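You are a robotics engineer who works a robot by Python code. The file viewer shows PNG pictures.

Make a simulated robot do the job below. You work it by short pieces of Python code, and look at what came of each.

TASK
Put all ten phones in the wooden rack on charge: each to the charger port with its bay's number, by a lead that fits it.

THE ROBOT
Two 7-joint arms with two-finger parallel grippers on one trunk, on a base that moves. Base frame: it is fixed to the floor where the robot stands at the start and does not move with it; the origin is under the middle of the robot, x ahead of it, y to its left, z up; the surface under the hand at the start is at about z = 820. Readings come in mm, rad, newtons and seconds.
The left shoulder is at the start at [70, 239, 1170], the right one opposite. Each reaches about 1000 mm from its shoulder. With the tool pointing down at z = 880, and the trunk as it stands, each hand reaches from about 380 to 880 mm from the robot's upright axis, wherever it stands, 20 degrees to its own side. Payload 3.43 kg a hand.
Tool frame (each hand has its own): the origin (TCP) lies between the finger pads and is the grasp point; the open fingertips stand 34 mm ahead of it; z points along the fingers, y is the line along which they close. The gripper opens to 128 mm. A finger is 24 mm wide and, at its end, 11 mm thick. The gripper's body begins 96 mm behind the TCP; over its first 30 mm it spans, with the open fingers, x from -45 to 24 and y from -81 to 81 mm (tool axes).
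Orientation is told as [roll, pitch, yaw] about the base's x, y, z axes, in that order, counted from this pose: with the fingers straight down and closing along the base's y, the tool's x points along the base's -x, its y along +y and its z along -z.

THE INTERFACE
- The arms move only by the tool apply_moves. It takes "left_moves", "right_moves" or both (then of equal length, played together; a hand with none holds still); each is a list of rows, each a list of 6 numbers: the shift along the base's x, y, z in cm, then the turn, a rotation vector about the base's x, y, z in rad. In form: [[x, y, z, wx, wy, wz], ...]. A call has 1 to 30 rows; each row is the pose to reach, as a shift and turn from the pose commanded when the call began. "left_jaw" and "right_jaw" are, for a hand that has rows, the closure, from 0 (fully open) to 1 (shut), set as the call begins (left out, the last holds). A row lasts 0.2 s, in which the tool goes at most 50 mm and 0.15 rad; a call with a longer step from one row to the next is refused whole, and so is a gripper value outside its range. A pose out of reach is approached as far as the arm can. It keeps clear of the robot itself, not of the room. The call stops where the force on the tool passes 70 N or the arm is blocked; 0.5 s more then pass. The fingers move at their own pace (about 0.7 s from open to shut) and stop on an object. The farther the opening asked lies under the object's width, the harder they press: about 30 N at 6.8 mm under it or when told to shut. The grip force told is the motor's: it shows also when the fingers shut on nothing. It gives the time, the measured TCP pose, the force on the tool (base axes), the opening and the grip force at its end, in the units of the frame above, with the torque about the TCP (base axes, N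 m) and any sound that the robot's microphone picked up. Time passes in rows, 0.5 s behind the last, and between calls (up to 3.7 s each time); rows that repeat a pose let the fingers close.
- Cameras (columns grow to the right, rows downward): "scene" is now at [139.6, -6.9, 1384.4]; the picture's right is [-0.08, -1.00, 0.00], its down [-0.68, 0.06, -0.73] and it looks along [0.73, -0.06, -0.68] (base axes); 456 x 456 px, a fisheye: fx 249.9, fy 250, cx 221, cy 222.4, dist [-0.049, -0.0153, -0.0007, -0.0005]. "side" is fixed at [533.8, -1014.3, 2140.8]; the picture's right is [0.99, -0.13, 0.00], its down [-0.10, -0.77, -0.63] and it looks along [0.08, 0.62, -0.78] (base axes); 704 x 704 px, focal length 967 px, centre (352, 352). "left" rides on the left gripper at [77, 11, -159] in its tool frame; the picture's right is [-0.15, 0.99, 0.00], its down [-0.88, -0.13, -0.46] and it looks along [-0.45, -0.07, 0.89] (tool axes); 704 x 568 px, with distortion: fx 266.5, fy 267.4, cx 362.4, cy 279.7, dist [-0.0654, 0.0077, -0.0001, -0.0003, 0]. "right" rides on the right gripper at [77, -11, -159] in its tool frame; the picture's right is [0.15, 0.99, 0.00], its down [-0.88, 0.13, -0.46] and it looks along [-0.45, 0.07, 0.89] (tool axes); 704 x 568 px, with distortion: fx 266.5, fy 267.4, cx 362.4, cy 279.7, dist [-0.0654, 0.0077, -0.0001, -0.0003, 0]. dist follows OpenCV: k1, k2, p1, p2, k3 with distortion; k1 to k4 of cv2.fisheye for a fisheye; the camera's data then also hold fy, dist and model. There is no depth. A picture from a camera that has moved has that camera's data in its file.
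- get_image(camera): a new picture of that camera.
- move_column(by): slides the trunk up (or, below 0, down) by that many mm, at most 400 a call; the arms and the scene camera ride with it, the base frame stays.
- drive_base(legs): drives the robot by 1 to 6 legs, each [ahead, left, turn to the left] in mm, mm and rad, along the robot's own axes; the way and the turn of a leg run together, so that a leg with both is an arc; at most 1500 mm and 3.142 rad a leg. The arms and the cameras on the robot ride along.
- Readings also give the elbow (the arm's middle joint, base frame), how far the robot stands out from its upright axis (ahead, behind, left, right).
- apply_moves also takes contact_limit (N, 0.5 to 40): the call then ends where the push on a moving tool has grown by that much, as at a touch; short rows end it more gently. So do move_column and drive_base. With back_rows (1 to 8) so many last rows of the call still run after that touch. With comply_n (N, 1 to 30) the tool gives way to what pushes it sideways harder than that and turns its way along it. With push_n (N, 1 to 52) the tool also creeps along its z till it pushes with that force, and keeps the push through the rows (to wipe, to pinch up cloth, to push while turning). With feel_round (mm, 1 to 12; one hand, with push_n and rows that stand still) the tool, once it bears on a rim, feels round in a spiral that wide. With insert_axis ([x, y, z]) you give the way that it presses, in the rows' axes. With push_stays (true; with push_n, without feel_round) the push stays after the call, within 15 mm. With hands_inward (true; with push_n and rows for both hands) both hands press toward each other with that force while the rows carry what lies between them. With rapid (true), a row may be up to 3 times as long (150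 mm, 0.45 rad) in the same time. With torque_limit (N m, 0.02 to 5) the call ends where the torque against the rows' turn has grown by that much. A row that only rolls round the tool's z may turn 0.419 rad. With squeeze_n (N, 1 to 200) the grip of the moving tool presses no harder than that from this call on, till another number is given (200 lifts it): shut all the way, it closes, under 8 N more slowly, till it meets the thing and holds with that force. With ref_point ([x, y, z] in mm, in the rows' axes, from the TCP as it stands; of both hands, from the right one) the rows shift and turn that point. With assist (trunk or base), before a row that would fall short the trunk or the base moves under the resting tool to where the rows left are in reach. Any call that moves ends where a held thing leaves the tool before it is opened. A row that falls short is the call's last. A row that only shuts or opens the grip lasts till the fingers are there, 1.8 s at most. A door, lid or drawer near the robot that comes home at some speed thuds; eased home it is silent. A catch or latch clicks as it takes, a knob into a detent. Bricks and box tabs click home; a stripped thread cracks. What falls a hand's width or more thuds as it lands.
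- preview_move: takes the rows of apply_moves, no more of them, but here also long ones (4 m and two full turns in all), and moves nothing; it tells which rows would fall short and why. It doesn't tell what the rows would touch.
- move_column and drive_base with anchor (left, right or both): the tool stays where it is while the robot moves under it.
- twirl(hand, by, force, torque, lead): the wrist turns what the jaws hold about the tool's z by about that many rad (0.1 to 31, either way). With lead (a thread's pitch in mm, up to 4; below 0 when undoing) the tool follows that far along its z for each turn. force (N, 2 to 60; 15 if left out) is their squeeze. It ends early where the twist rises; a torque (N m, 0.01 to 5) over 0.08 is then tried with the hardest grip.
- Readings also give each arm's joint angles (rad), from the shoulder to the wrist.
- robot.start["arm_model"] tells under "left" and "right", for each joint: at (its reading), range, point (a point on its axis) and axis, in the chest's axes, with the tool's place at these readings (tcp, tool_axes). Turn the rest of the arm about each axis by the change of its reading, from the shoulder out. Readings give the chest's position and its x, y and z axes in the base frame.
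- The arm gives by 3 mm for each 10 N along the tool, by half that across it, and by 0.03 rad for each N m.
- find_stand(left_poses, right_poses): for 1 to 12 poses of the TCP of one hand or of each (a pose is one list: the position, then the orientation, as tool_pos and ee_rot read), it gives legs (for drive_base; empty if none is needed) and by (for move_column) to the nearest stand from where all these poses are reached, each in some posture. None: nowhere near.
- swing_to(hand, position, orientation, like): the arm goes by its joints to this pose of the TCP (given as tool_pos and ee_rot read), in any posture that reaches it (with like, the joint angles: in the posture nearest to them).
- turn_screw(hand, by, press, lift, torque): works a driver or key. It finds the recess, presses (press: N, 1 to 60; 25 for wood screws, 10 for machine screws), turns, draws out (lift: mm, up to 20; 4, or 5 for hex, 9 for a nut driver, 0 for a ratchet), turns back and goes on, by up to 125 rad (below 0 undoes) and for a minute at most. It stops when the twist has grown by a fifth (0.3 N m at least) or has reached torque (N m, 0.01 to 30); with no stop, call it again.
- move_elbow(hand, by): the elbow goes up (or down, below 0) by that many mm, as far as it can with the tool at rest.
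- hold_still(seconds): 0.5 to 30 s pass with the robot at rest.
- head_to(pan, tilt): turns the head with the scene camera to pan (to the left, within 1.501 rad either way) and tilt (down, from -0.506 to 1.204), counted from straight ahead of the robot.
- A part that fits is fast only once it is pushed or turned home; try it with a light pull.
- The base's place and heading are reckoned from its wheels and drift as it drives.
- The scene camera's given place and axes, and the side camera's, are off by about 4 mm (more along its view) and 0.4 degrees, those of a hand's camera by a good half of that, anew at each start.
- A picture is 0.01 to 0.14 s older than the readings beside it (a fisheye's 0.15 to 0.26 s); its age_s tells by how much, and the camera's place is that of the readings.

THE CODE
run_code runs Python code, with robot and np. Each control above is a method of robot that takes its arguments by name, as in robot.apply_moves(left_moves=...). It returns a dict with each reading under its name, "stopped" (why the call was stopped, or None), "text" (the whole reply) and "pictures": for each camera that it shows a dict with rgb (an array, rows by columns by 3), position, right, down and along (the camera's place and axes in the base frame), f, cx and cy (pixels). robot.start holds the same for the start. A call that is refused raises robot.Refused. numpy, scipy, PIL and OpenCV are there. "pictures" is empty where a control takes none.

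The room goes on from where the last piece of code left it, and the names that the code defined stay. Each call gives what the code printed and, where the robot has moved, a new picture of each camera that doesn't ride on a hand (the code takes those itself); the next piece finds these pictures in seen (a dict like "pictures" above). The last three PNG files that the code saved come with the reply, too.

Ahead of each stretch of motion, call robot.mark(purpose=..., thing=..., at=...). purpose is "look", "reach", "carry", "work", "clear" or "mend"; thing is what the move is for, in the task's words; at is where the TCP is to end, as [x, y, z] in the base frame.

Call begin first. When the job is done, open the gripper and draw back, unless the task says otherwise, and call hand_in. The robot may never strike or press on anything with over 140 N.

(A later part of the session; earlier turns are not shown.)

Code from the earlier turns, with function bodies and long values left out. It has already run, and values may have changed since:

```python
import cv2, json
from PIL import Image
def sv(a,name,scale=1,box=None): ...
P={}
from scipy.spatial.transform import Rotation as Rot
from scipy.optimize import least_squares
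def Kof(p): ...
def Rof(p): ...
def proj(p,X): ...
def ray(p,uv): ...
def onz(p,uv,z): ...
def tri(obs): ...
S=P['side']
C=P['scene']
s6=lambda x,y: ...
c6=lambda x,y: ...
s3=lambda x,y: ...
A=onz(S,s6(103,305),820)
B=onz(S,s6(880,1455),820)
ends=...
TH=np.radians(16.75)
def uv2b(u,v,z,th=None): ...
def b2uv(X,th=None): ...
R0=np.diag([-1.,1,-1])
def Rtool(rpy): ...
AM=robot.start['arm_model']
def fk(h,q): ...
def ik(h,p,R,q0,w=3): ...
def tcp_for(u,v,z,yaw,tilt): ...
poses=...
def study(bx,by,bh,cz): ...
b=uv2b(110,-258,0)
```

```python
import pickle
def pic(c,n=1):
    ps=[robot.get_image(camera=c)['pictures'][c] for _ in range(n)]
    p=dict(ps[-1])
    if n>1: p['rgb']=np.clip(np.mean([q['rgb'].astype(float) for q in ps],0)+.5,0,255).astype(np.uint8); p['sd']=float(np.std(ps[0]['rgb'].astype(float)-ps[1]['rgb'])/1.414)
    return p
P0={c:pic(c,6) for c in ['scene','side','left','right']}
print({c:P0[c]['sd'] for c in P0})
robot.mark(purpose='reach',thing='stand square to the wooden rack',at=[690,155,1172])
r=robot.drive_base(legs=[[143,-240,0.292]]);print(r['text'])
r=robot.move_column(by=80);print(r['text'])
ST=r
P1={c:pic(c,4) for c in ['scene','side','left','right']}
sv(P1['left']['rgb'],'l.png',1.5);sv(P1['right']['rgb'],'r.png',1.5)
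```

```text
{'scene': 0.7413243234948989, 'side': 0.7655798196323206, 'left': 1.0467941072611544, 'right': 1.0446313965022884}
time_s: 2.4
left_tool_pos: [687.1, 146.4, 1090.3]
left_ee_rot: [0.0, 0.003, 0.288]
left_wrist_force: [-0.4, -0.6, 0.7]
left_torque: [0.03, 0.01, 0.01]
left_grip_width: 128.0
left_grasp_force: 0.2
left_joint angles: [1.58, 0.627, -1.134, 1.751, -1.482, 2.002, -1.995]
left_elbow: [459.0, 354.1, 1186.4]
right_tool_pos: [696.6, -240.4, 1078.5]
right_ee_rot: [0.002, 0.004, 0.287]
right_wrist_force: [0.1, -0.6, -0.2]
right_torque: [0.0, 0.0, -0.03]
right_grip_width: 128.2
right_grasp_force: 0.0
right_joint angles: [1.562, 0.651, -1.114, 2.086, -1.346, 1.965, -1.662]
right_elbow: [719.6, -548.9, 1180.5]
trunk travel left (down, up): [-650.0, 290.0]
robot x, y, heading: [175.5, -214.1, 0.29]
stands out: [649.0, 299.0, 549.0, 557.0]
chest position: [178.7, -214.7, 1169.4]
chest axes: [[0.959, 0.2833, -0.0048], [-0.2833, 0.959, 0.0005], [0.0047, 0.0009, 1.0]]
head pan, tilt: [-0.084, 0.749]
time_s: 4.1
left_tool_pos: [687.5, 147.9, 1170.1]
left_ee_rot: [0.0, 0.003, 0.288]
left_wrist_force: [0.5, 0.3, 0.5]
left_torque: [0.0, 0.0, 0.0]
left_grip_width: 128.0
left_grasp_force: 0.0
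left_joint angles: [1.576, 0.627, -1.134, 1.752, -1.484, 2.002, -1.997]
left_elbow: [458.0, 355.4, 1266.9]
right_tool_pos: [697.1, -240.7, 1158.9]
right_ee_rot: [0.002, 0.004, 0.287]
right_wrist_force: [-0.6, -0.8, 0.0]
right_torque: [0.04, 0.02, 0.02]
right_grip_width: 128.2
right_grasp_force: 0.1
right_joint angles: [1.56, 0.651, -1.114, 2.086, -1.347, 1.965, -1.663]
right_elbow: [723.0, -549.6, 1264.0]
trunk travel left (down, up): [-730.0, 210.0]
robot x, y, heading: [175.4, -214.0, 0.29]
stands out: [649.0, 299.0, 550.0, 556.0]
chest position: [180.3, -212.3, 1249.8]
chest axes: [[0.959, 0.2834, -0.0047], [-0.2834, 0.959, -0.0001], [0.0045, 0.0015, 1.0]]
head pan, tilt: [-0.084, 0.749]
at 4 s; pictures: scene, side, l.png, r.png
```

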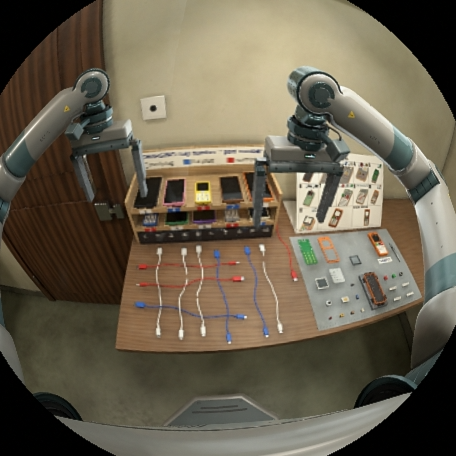

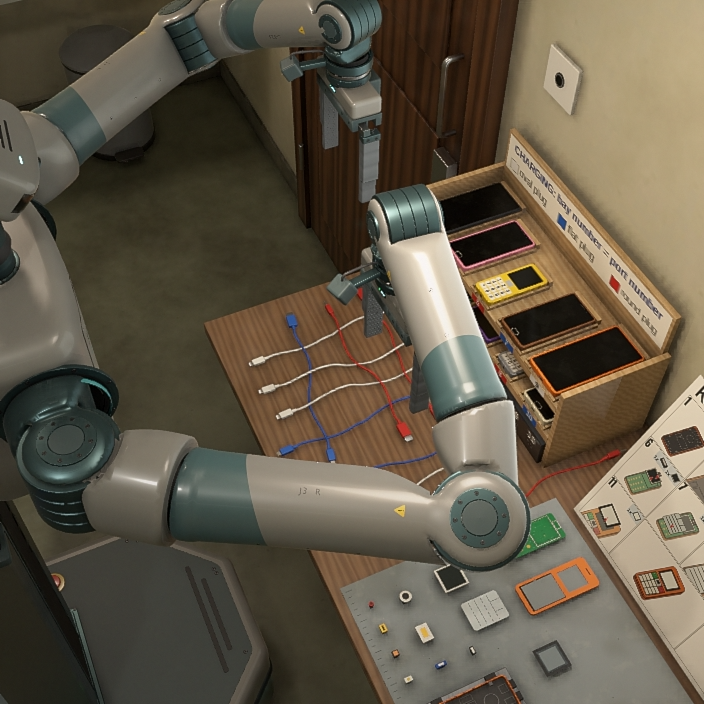

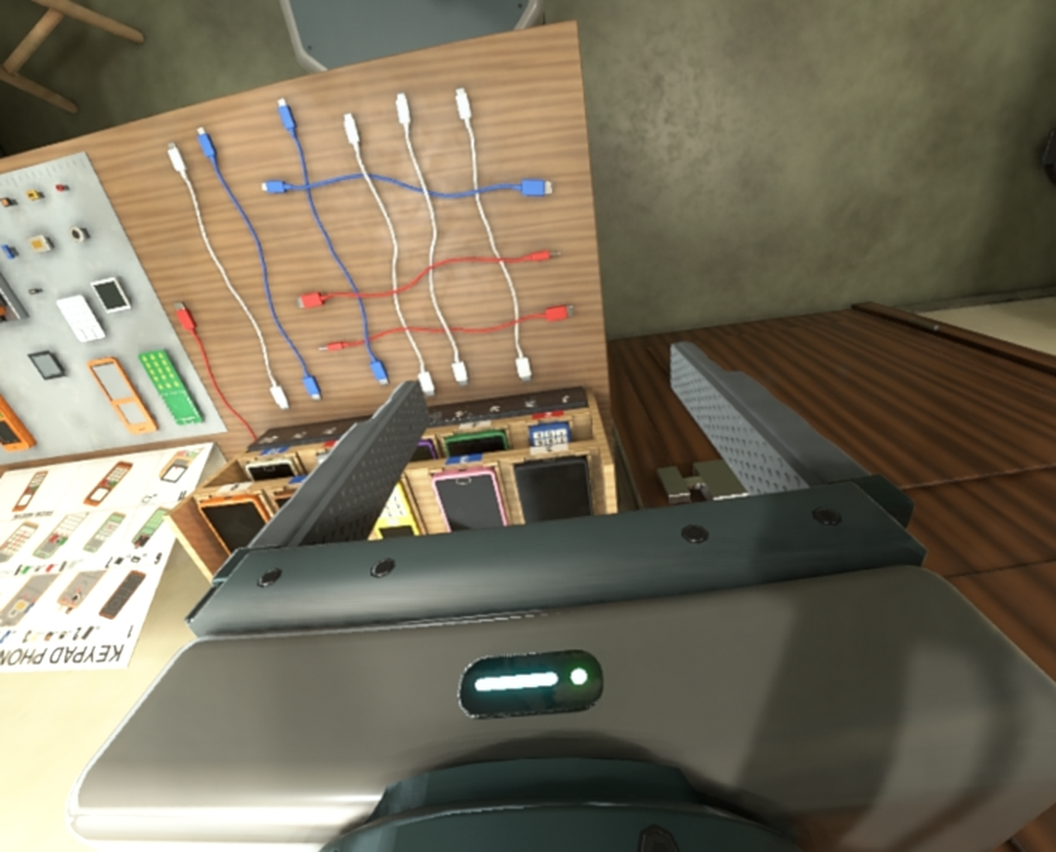

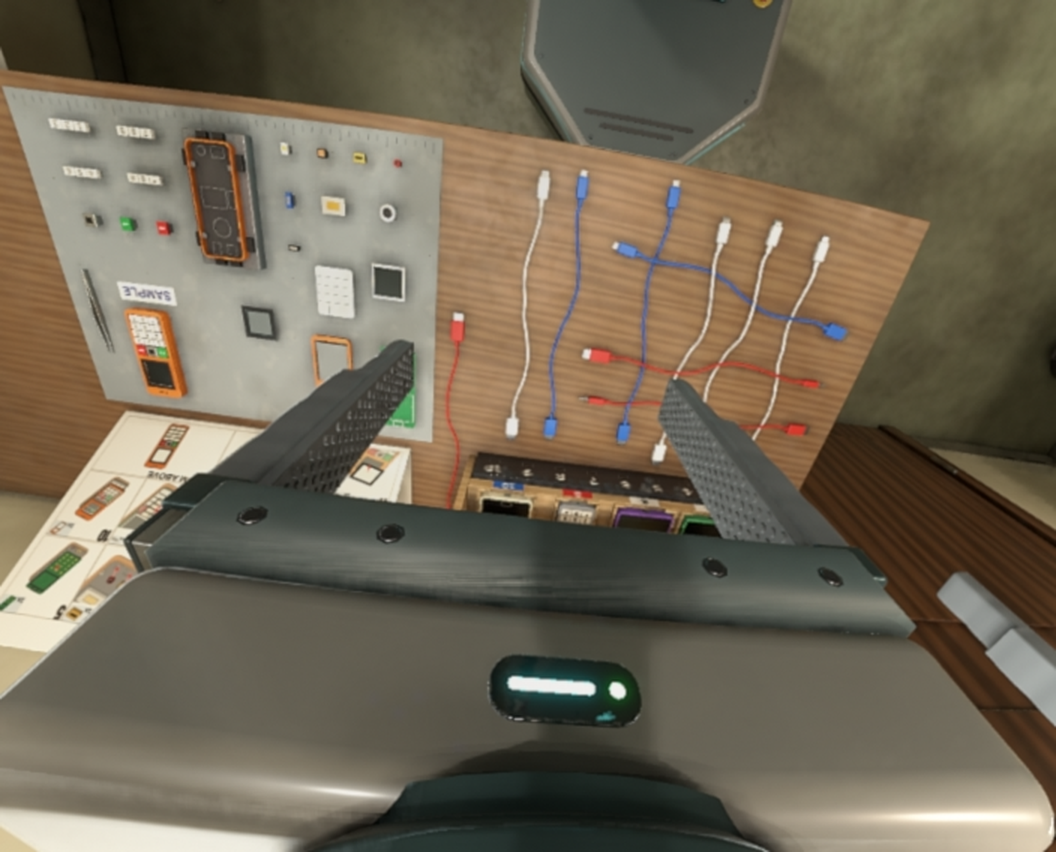

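```python
from scipy.spatial.transform import Slerp
from scipy.interpolate import splev
def tpose(h,r=None):
    r=ST if r is None else r
    return np.array(r[h+'_tool_pos'],float),Rtool(r[h+'_ee_rot'])
for h in ['left','right']:
    for pp,rr in [(P0[h],robot.start),(P1[h],ST)]:
        p,R=tpose(h,rr);print(h,R.T@(pp['position']-p),(Rof(pp)@R).round(4).tolist())
TIP=34.
def Rr(yaw,tilt,roll=0):
    return Rot.from_euler('z',TH+np.radians(yaw)).as_matrix()@Rot.from_euler('x',np.radians(roll)).as_matrix()@Rot.from_euler('y',-np.radians(tilt)).as_matrix()@R0
def state(h,r=None):
    # fingertip centre in rack frame, yaw, tilt, roll
    p,R=tpose(h,r);t=b2uv(p+R[:,2]*TIP)
    y=Rot.from_euler('z',-TH).as_matrix()@R
    yaw=np.degrees(np.arctan2(-y[0,1],y[1,1]));roll=np.degrees(np.arcsin(y[2,1]))
    M=(Rot.from_euler('z',np.radians(yaw))*Rot.from_euler('x',np.radians(roll))).as_matrix().T@y
    tilt=np.degrees(np.arctan2(M[0,2],-M[2,2]))
    if h=='left' and yaw<-70: yaw+=360
    if h=='right' and yaw>70: yaw-=360
    return np.r_[t,yaw,tilt,roll]
def pose_of(s):
    R=Rr(s[3],s[4],s[5] if len(s)>5 else 0);return uv2b(*s[:3])-R[:,2]*TIP,R
def mkrows(h,wps,step=38,astep=0.125,rnd=25,nmin=2,n=None):
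    W=[state(h)]+[np.r_[w,0][:6] if len(w)==5 else np.array(w,float) for w in wps]
    W=np.array(W,float)
    # polyline with rounded corners
    pts=[W[0]]
    for i in range(1,len(W)-1):
        a,b,c=W[i-1],W[i],W[i+1]
        fa=min(.45,rnd/max(np.linalg.norm((b-a)[:3]),1e-6));fc=min(.45,rnd/max(np.linalg.norm((c-b)[:3]),1e-6))
        A=b+(a-b)*fa;Cc=b+(c-b)*fc
        pts+=list(np.linspace(pts[-1],A,30)[1:])
        pts+=[(1-t)**2*A+2*t*(1-t)*b+t*t*Cc for t in np.linspace(0,1,20)[1:]]
    pts+=list(np.linspace(pts[-1],W[-1],30)[1:]);pts=np.array(pts)
    ps=[pose_of(s) for s in pts]
    d=[max(np.linalg.norm(ps[i+1][0]-ps[i][0])/step,np.linalg.norm(Rot.from_matrix(ps[i+1][1]@ps[i][1].T).as_rotvec())/astep,1e-9) for i in range(len(ps)-1)]
    s=np.r_[0,np.cumsum(d)];L=s[-1]
    N=n or max(nmin,int(np.ceil(L+2)))
    w=np.ones(N)
    if N>=3: w[0]=.5;w[-1]=.35
    if N>=5: w[1]=.9;w[-2]=.7
    if N>=7: w[-3]=.9
    t=np.cumsum(w)/w.sum()*L
    p0,Rs=pose_of(W[0]);rows=[]
    for x in t:
        q=np.array([np.interp(x,s,pts[:,k]) for k in range(6)]);p,R=pose_of(q)
        rows.append(np.r_[(p-p0)/10,Rot.from_matrix(R@Rs.T).as_rotvec()].round(5).tolist())
    return rows
def jaw(w): return float(np.clip(1-w/128.,0,1))
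def show(h):
    f=b2uv(ST[h+'_wrist_force'])
    print(h,'t',ST['time_s'],'st',state(h),'F',f,'w',ST[h+'_grip_width'],'g',ST[h+'_grasp_force'],'stop:',ST['stopped'])
    ex=[l for l in ST['text'].split('\n') if not any(l.startswith(k) for k in ('time_s','left_','right_','trunk','robot x','stands','chest','head'))]
    if ex: print('   ',ex)
def go(h,wps,w=None,step=38,astep=0.125,rnd=25,nmin=2,n=None,hold=0,**kw):
    global ST
    rows=mkrows(h,wps,step,astep,rnd,nmin,n);rows+=[rows[-1]]*hold
    a={h+'_moves':rows}
    if w is not None: a[h+'_jaw']=jaw(w)
    ST=robot.apply_moves(**a,**kw);show(h);return ST
def mk(purpose,thing,s): robot.mark(purpose=purpose,thing=thing,at=[float(x) for x in pose_of(np.r_[s,0][:6])[0].round(1)])
LOG=[]
def snap(h,tag,n=4):
    p=pic(h,n);p['tag']=tag;p['hand']=h;p['st']=state(h);p['w']=ST[h+'_grip_width'];p['tp']=tpose(h);LOG.append(p);return p
def view(p,name,box=None,scale=2,gamma=1,marks=None):
    a=p['rgb']
    if gamma!=1: a=(255*(a/255.)**gamma).astype(np.uint8)
    box=box or (0,0,a.shape[1],a.shape[0])
    im=Image.fromarray(a).crop(box);im=im.resize((int(im.width*scale),int(im.height*scale)),Image.BICUBIC)
    a=np.array(im)
    if marks is not None:
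        for m in marks:
            x,y=(m[0]-box[0]+.5)*scale-.5,(m[1]-box[1]+.5)*scale-.5
            cv2.circle(a,(int(round(x)),int(round(y))),2,(0,255,0),-1)
    Image.fromarray(a[::-1,::-1]).save(name)
print(state('left'),state('right'))
mk('reach','USB plug of a white lead',[790,-98,825,0,22])
go('left',[[745,-98,960,0,22]],w=36)
a1=snap('left','a1');view(a1,'l.png',(100,60,620,420),2.8)
```

```text
left [  75.07   10.98 -157.31] [[-0.1456, 0.9893, 0.0009], [-0.8808, -0.1292, -0.4555], [-0.4505, -0.0671, 0.8902]]
left [  76.92   10.23 -158.67] [[-0.1456, 0.9893, -0.0006], [-0.8809, -0.1299, -0.4551], [-0.4504, -0.0657, 0.8904]]
right [  76.66  -13.44 -158.04] [[0.1465, 0.9892, 0.0019], [-0.8808, 0.1313, -0.4548], [-0.4502, 0.065, 0.8906]]
right [  79.34  -12.01 -157.31] [[0.1473, 0.9891, 0.0024], [-0.8808, 0.1323, -0.4546], [-0.45, 0.0649, 0.8907]]
[ 700.85  -56.51 1136.1    -0.25   -0.17    0.  ] [ 598.02 -431.32 1124.9    -0.31   -0.23    0.11]
left t 6.4 st [741.91 -98.39 959.78   0.    22.     0.05] F [-0.03 -0.1  -1.1 ] w 36.5 g 0.1 stop: None
    ["left joints allow a turn about the tool's z of: [1.222, -5.061]"]
at 6 s; pictures: scene, side, l.png
```

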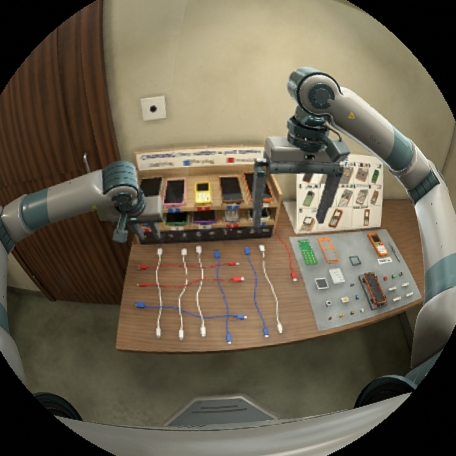

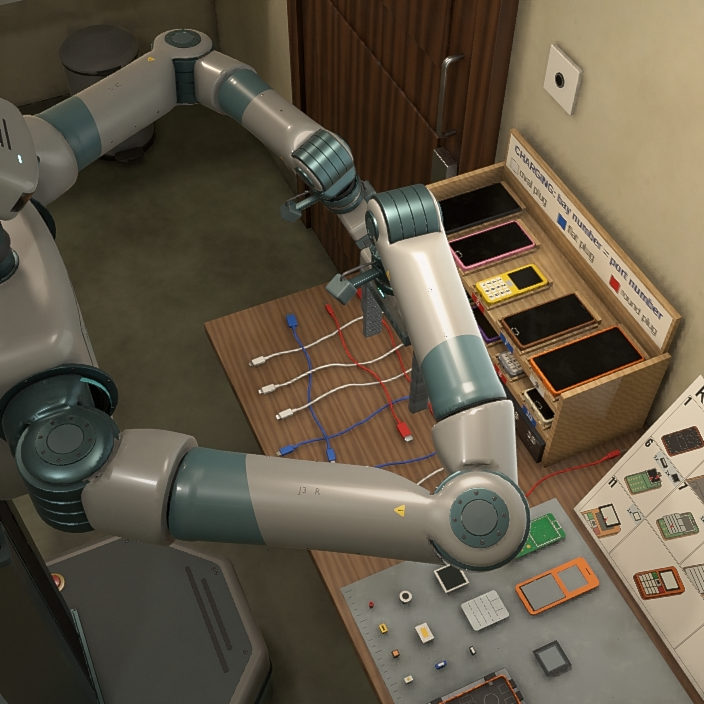

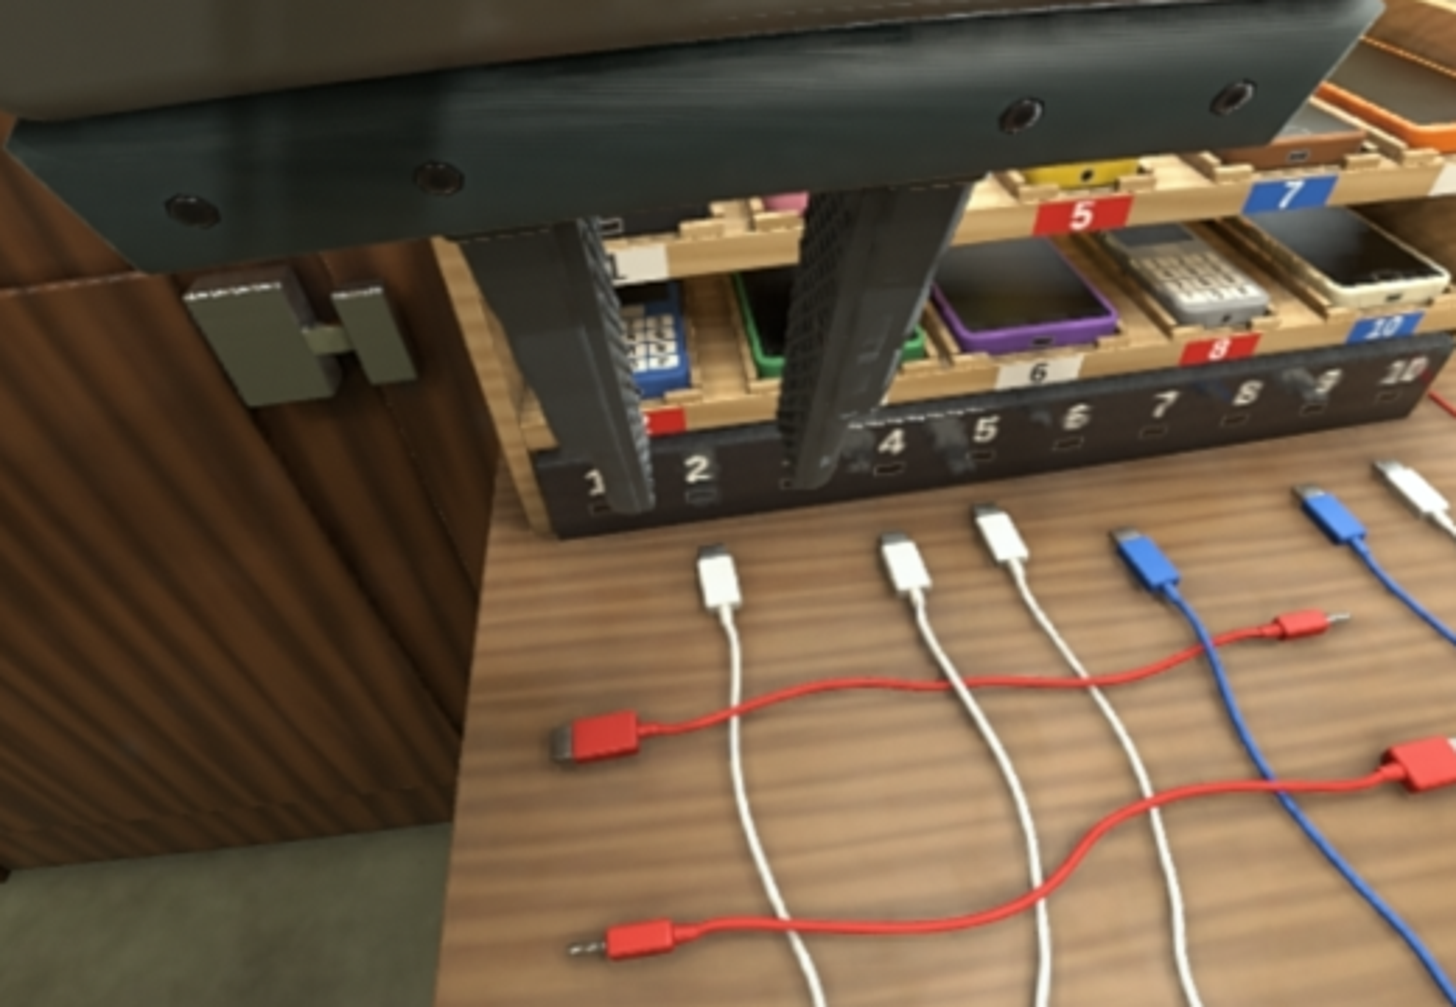

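```python
p,R=tpose('left');print(R.T@(a1['position']-p),(Rof(a1)@R).round(4).tolist())
for i in range(3):
    q=pic('left');print(q['position'],q['along'].round(4).tolist())
r=robot.get_image(camera='left');print(r['text'],r['taken'])
view(a1,'l.png',(150,60,430,220),5)
view(a1,'l2.png',(100,190,450,380),4,gamma=.7)
view(P1['left'],'l3.png',(160,50,390,270),5)
```

```text
[  75.76   10.25 -158.95] [[-0.1453, 0.9894, 0.0005], [-0.8812, -0.1292, -0.4548], [-0.4499, -0.0665, 0.8906]]
[ 599.4   88.2 1110.3] [0.7379, 0.1533, -0.6572]
[ 599.4   88.2 1110.3] [0.7379, 0.1533, -0.6572]
[ 599.4   88.2 1110.3] [0.7379, 0.1533, -0.6572]
taken
at 6 s; pictures: l.png, l2.png, l3.png
```

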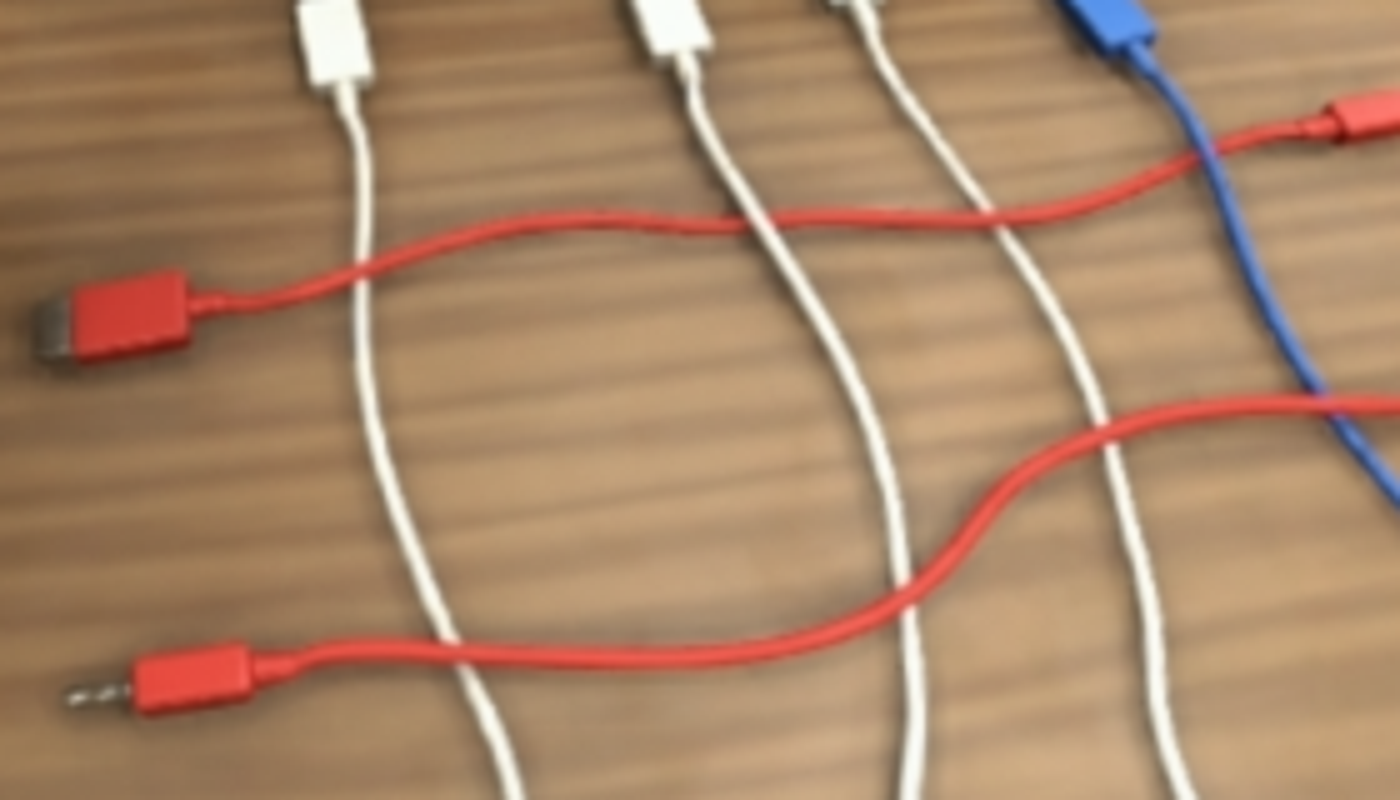

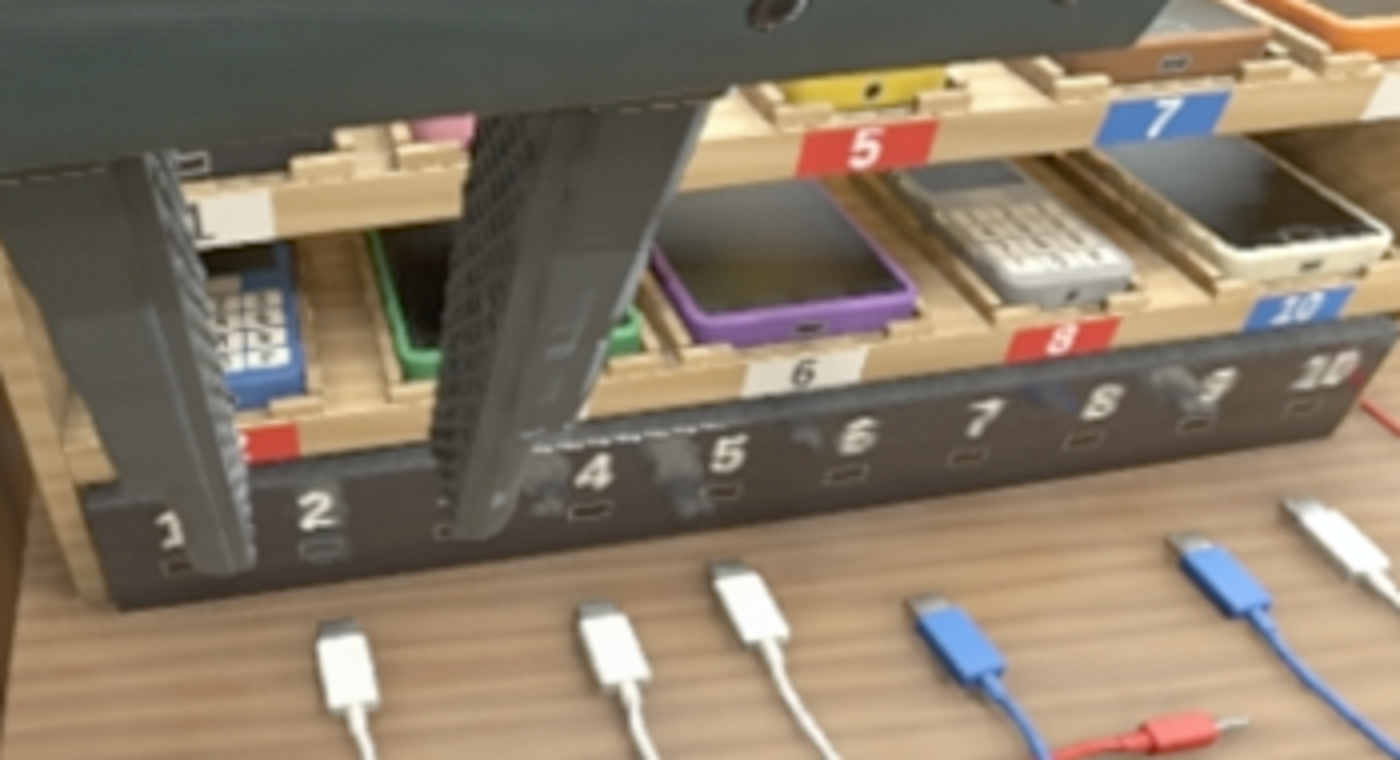

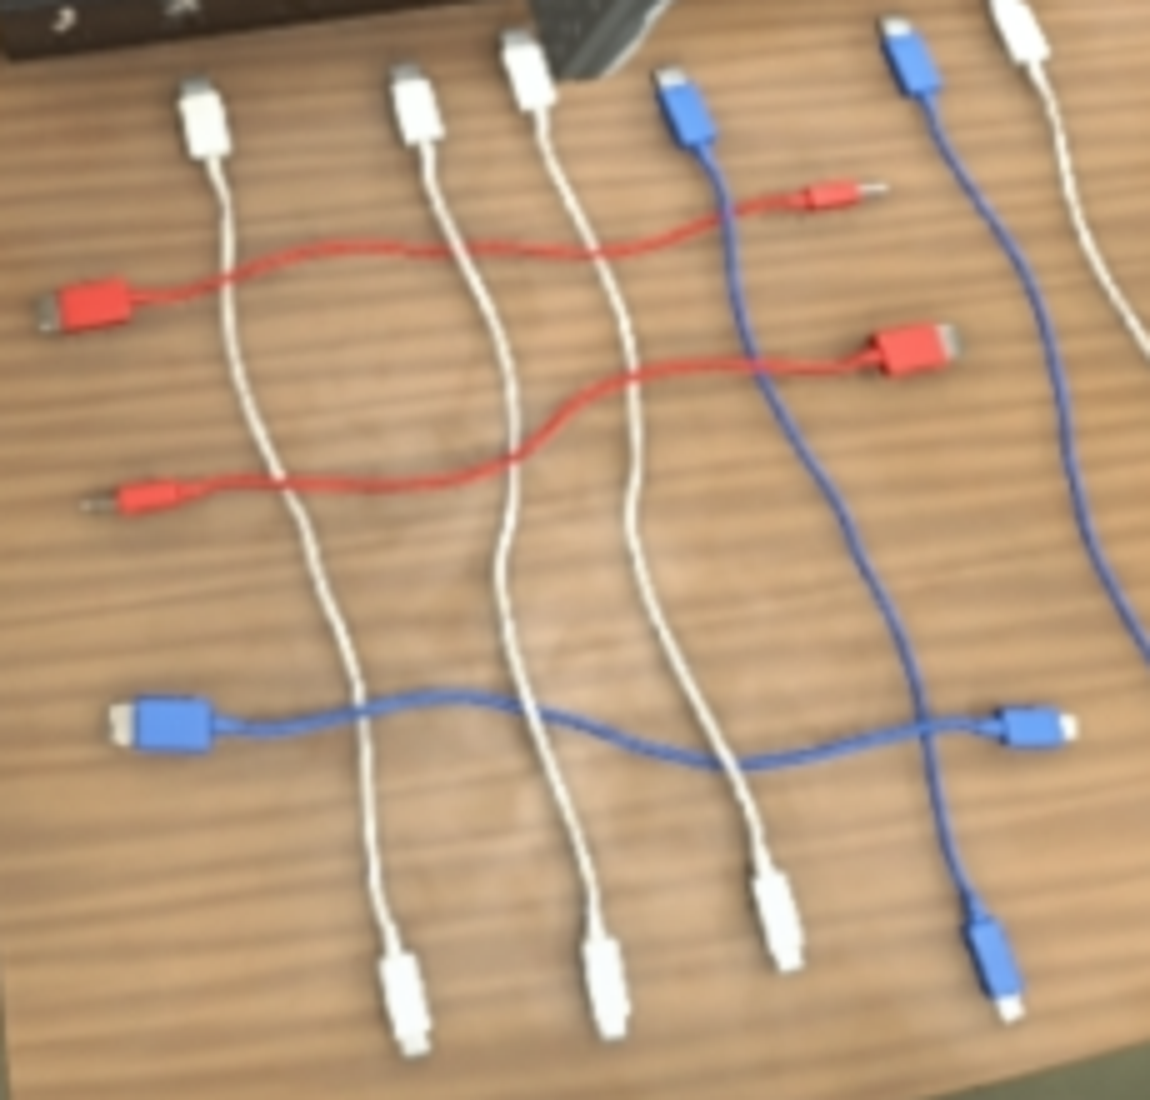

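```python
MT={}
def mount_given(h,ps):
    ts=[];Rs=[]
    for pp,(p,R) in ps: ts.append(R.T@(pp['position']-p));Rs.append(Rof(pp)@R)
    return np.mean(ts,0),Rot.from_matrix(np.array(Rs)).mean().as_matrix()
r1=robot.start
MT['left']=mount_given('left',[(P0['left'],tpose('left',r1)),(a1,a1['tp'])])
MT['right']=mount_given('right',[(P0['right'],tpose('right',r1))])
def toolcam(h,M=None):
    t,R=M or MT[h];p=dict(P0[h]);p.pop('rgb');p['position']=t;p['right'],p['down'],p['along']=R;return p
def fingerpts(w):
    o=[]
    for s in(-1,1):
        for x in(-12,12):
            o+= [[x,s*w/2,34],[x,s*(w/2+11),34]]+[[x,s*w/2,z] for z in (20,0,-20,-40)]
    return np.array(o,float)
tc=toolcam('left')
view(a1,'l.png',(310,210,430,330),10,gamma=.6,marks=proj(tc,fingerpts(36.5)))
view(P0['left'],'l2.png',(230,200,530,340),5,gamma=.6,marks=proj(tc,fingerpts(128)))
sv(P1['side']['rgb'],'s.png',6,(270,0,420,220))
```

```text
at 6 s; pictures: l.png, l2.png, s.png
```

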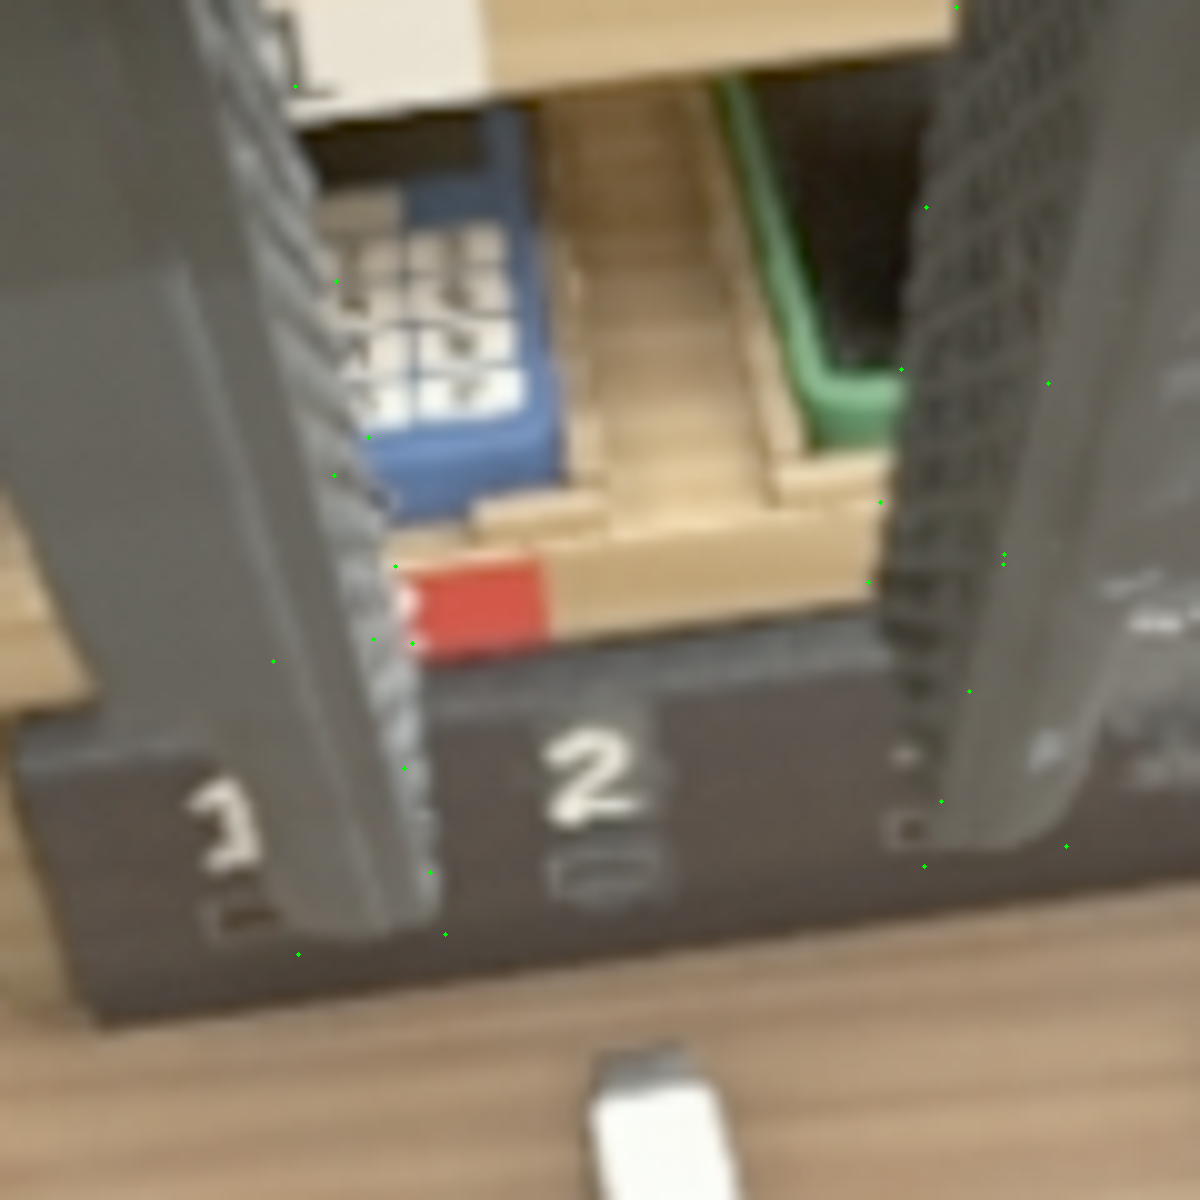

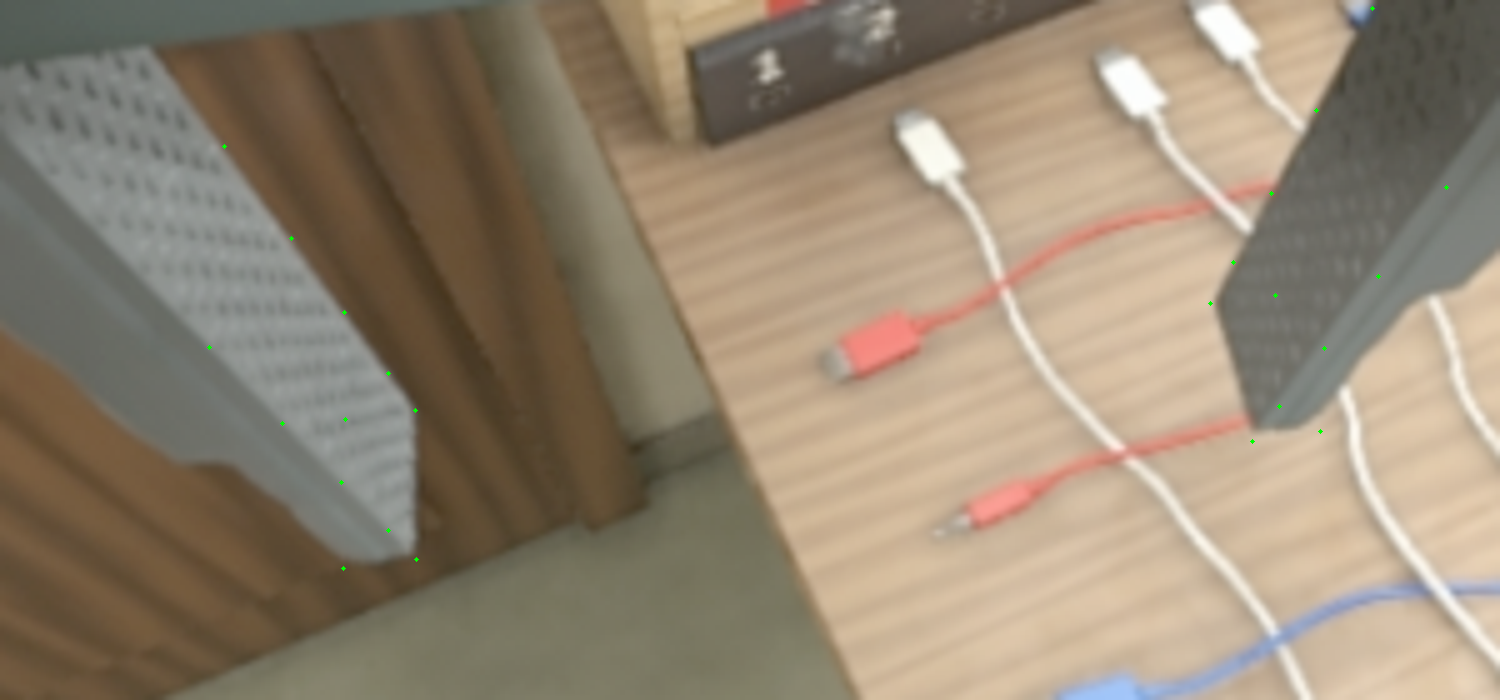

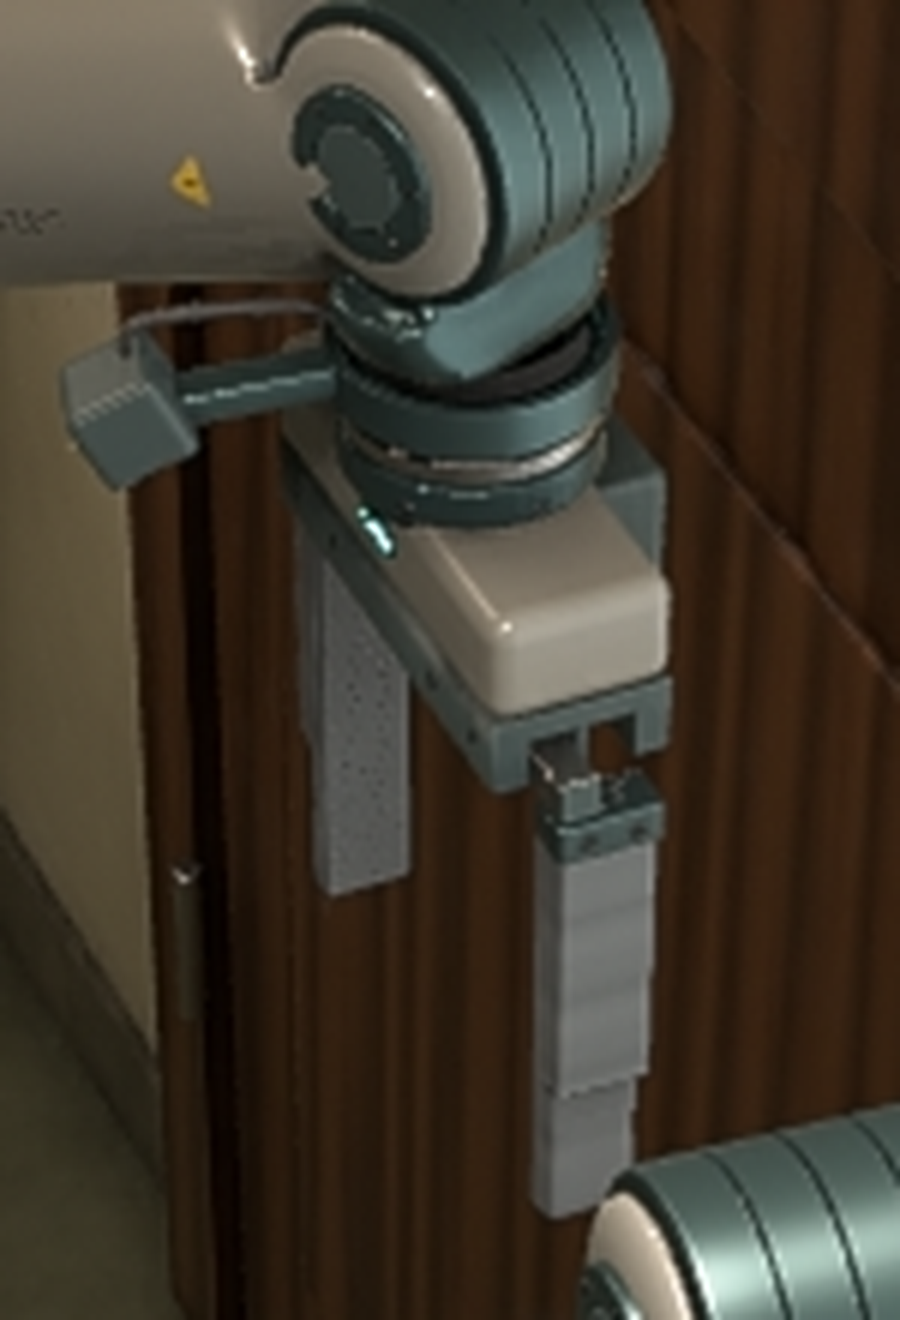

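```python
def U2B(X):
    X=np.array(X,float);return np.stack([X[...,0]*np.cos(TH)-X[...,1]*np.sin(TH),X[...,0]*np.sin(TH)+X[...,1]*np.cos(TH),X[...,2]],-1)
def samp(p,G):
    uv=proj(p,U2B(G).reshape(-1,3)).reshape(G.shape[:2]+(2,)).astype(np.float32)
    return cv2.remap(p['rgb'],uv[...,0],uv[...,1],cv2.INTER_CUBIC)
def ortho(p,mode,c,ar,br,s=8,grid=10,gamma=1,marks=()):
    # mode 'top': plane z=c, rows u (up = +u), cols v (left = +v); mode 'front': plane u=c, rows z
    A=np.arange(ar[1],ar[0],-1/s);Bv=np.arange(br[1],br[0],-1/s);AA,BB=np.meshgrid(A,Bv,indexing='ij')
    G=np.stack([AA,BB,AA*0+c],-1) if mode=='top' else np.stack([AA*0+c,BB,AA],-1)
    a=samp(p,G)
    if gamma!=1: a=(255*(a/255.)**gamma).astype(np.uint8)
    a=np.ascontiguousarray(a)
    if grid:
        for x in np.arange(np.ceil(ar[0]/grid)*grid,ar[1],grid):
            y=int(round((ar[1]-x)*s));cv2.line(a,(0,y),(8,y),(0,255,255),1);cv2.putText(a,'%d'%x,(10,y+4),0,.4,(0,255,255),1)
            for v in np.arange(np.ceil(br[0]/grid)*grid,br[1],grid): cv2.circle(a,(int(round((br[1]-v)*s)),y),1,(0,255,255),-1)
        for v in np.arange(np.ceil(br[0]/grid)*grid,br[1],grid):
            x=int(round((br[1]-v)*s));cv2.line(a,(x,0),(x,8),(0,255,255),1);cv2.putText(a,'%d'%v,(x-18,20),0,.35,(0,255,255),1)
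    for m in marks: cv2.drawMarker(a,(int(round((br[1]-m[1])*s)),int(round((ar[1]-m[0])*s))),(0,255,0),cv2.MARKER_CROSS,9,1)
    return a
def save(a,n): Image.fromarray(a).save(n)
def stack(L,ax=1):
    m=max(a.shape[1-ax] for a in L)
    return np.concatenate([np.pad(a,((0,m-a.shape[0]) if ax==1 else (0,4),(0,4) if ax==1 else (0,m-a.shape[1]),(0,0))) for a in L],ax)
save(stack([ortho(q,'top',828,(750,840),(-130,-70),7) for q in (a1,P1['left'],P0['side'])]),'l.png')
save(stack([ortho(a1,'front',829,(810,1000),(-500,-10),3,20,.6),ortho(P1['right'],'front',829,(810,920),(-500,-10),3,20,.6),ortho(P1['left'],'front',829,(810,920),(-500,-10),3,20,.6)],0),'l2.png')
```

```text
at 6 s; pictures: l.png, l2.png
```

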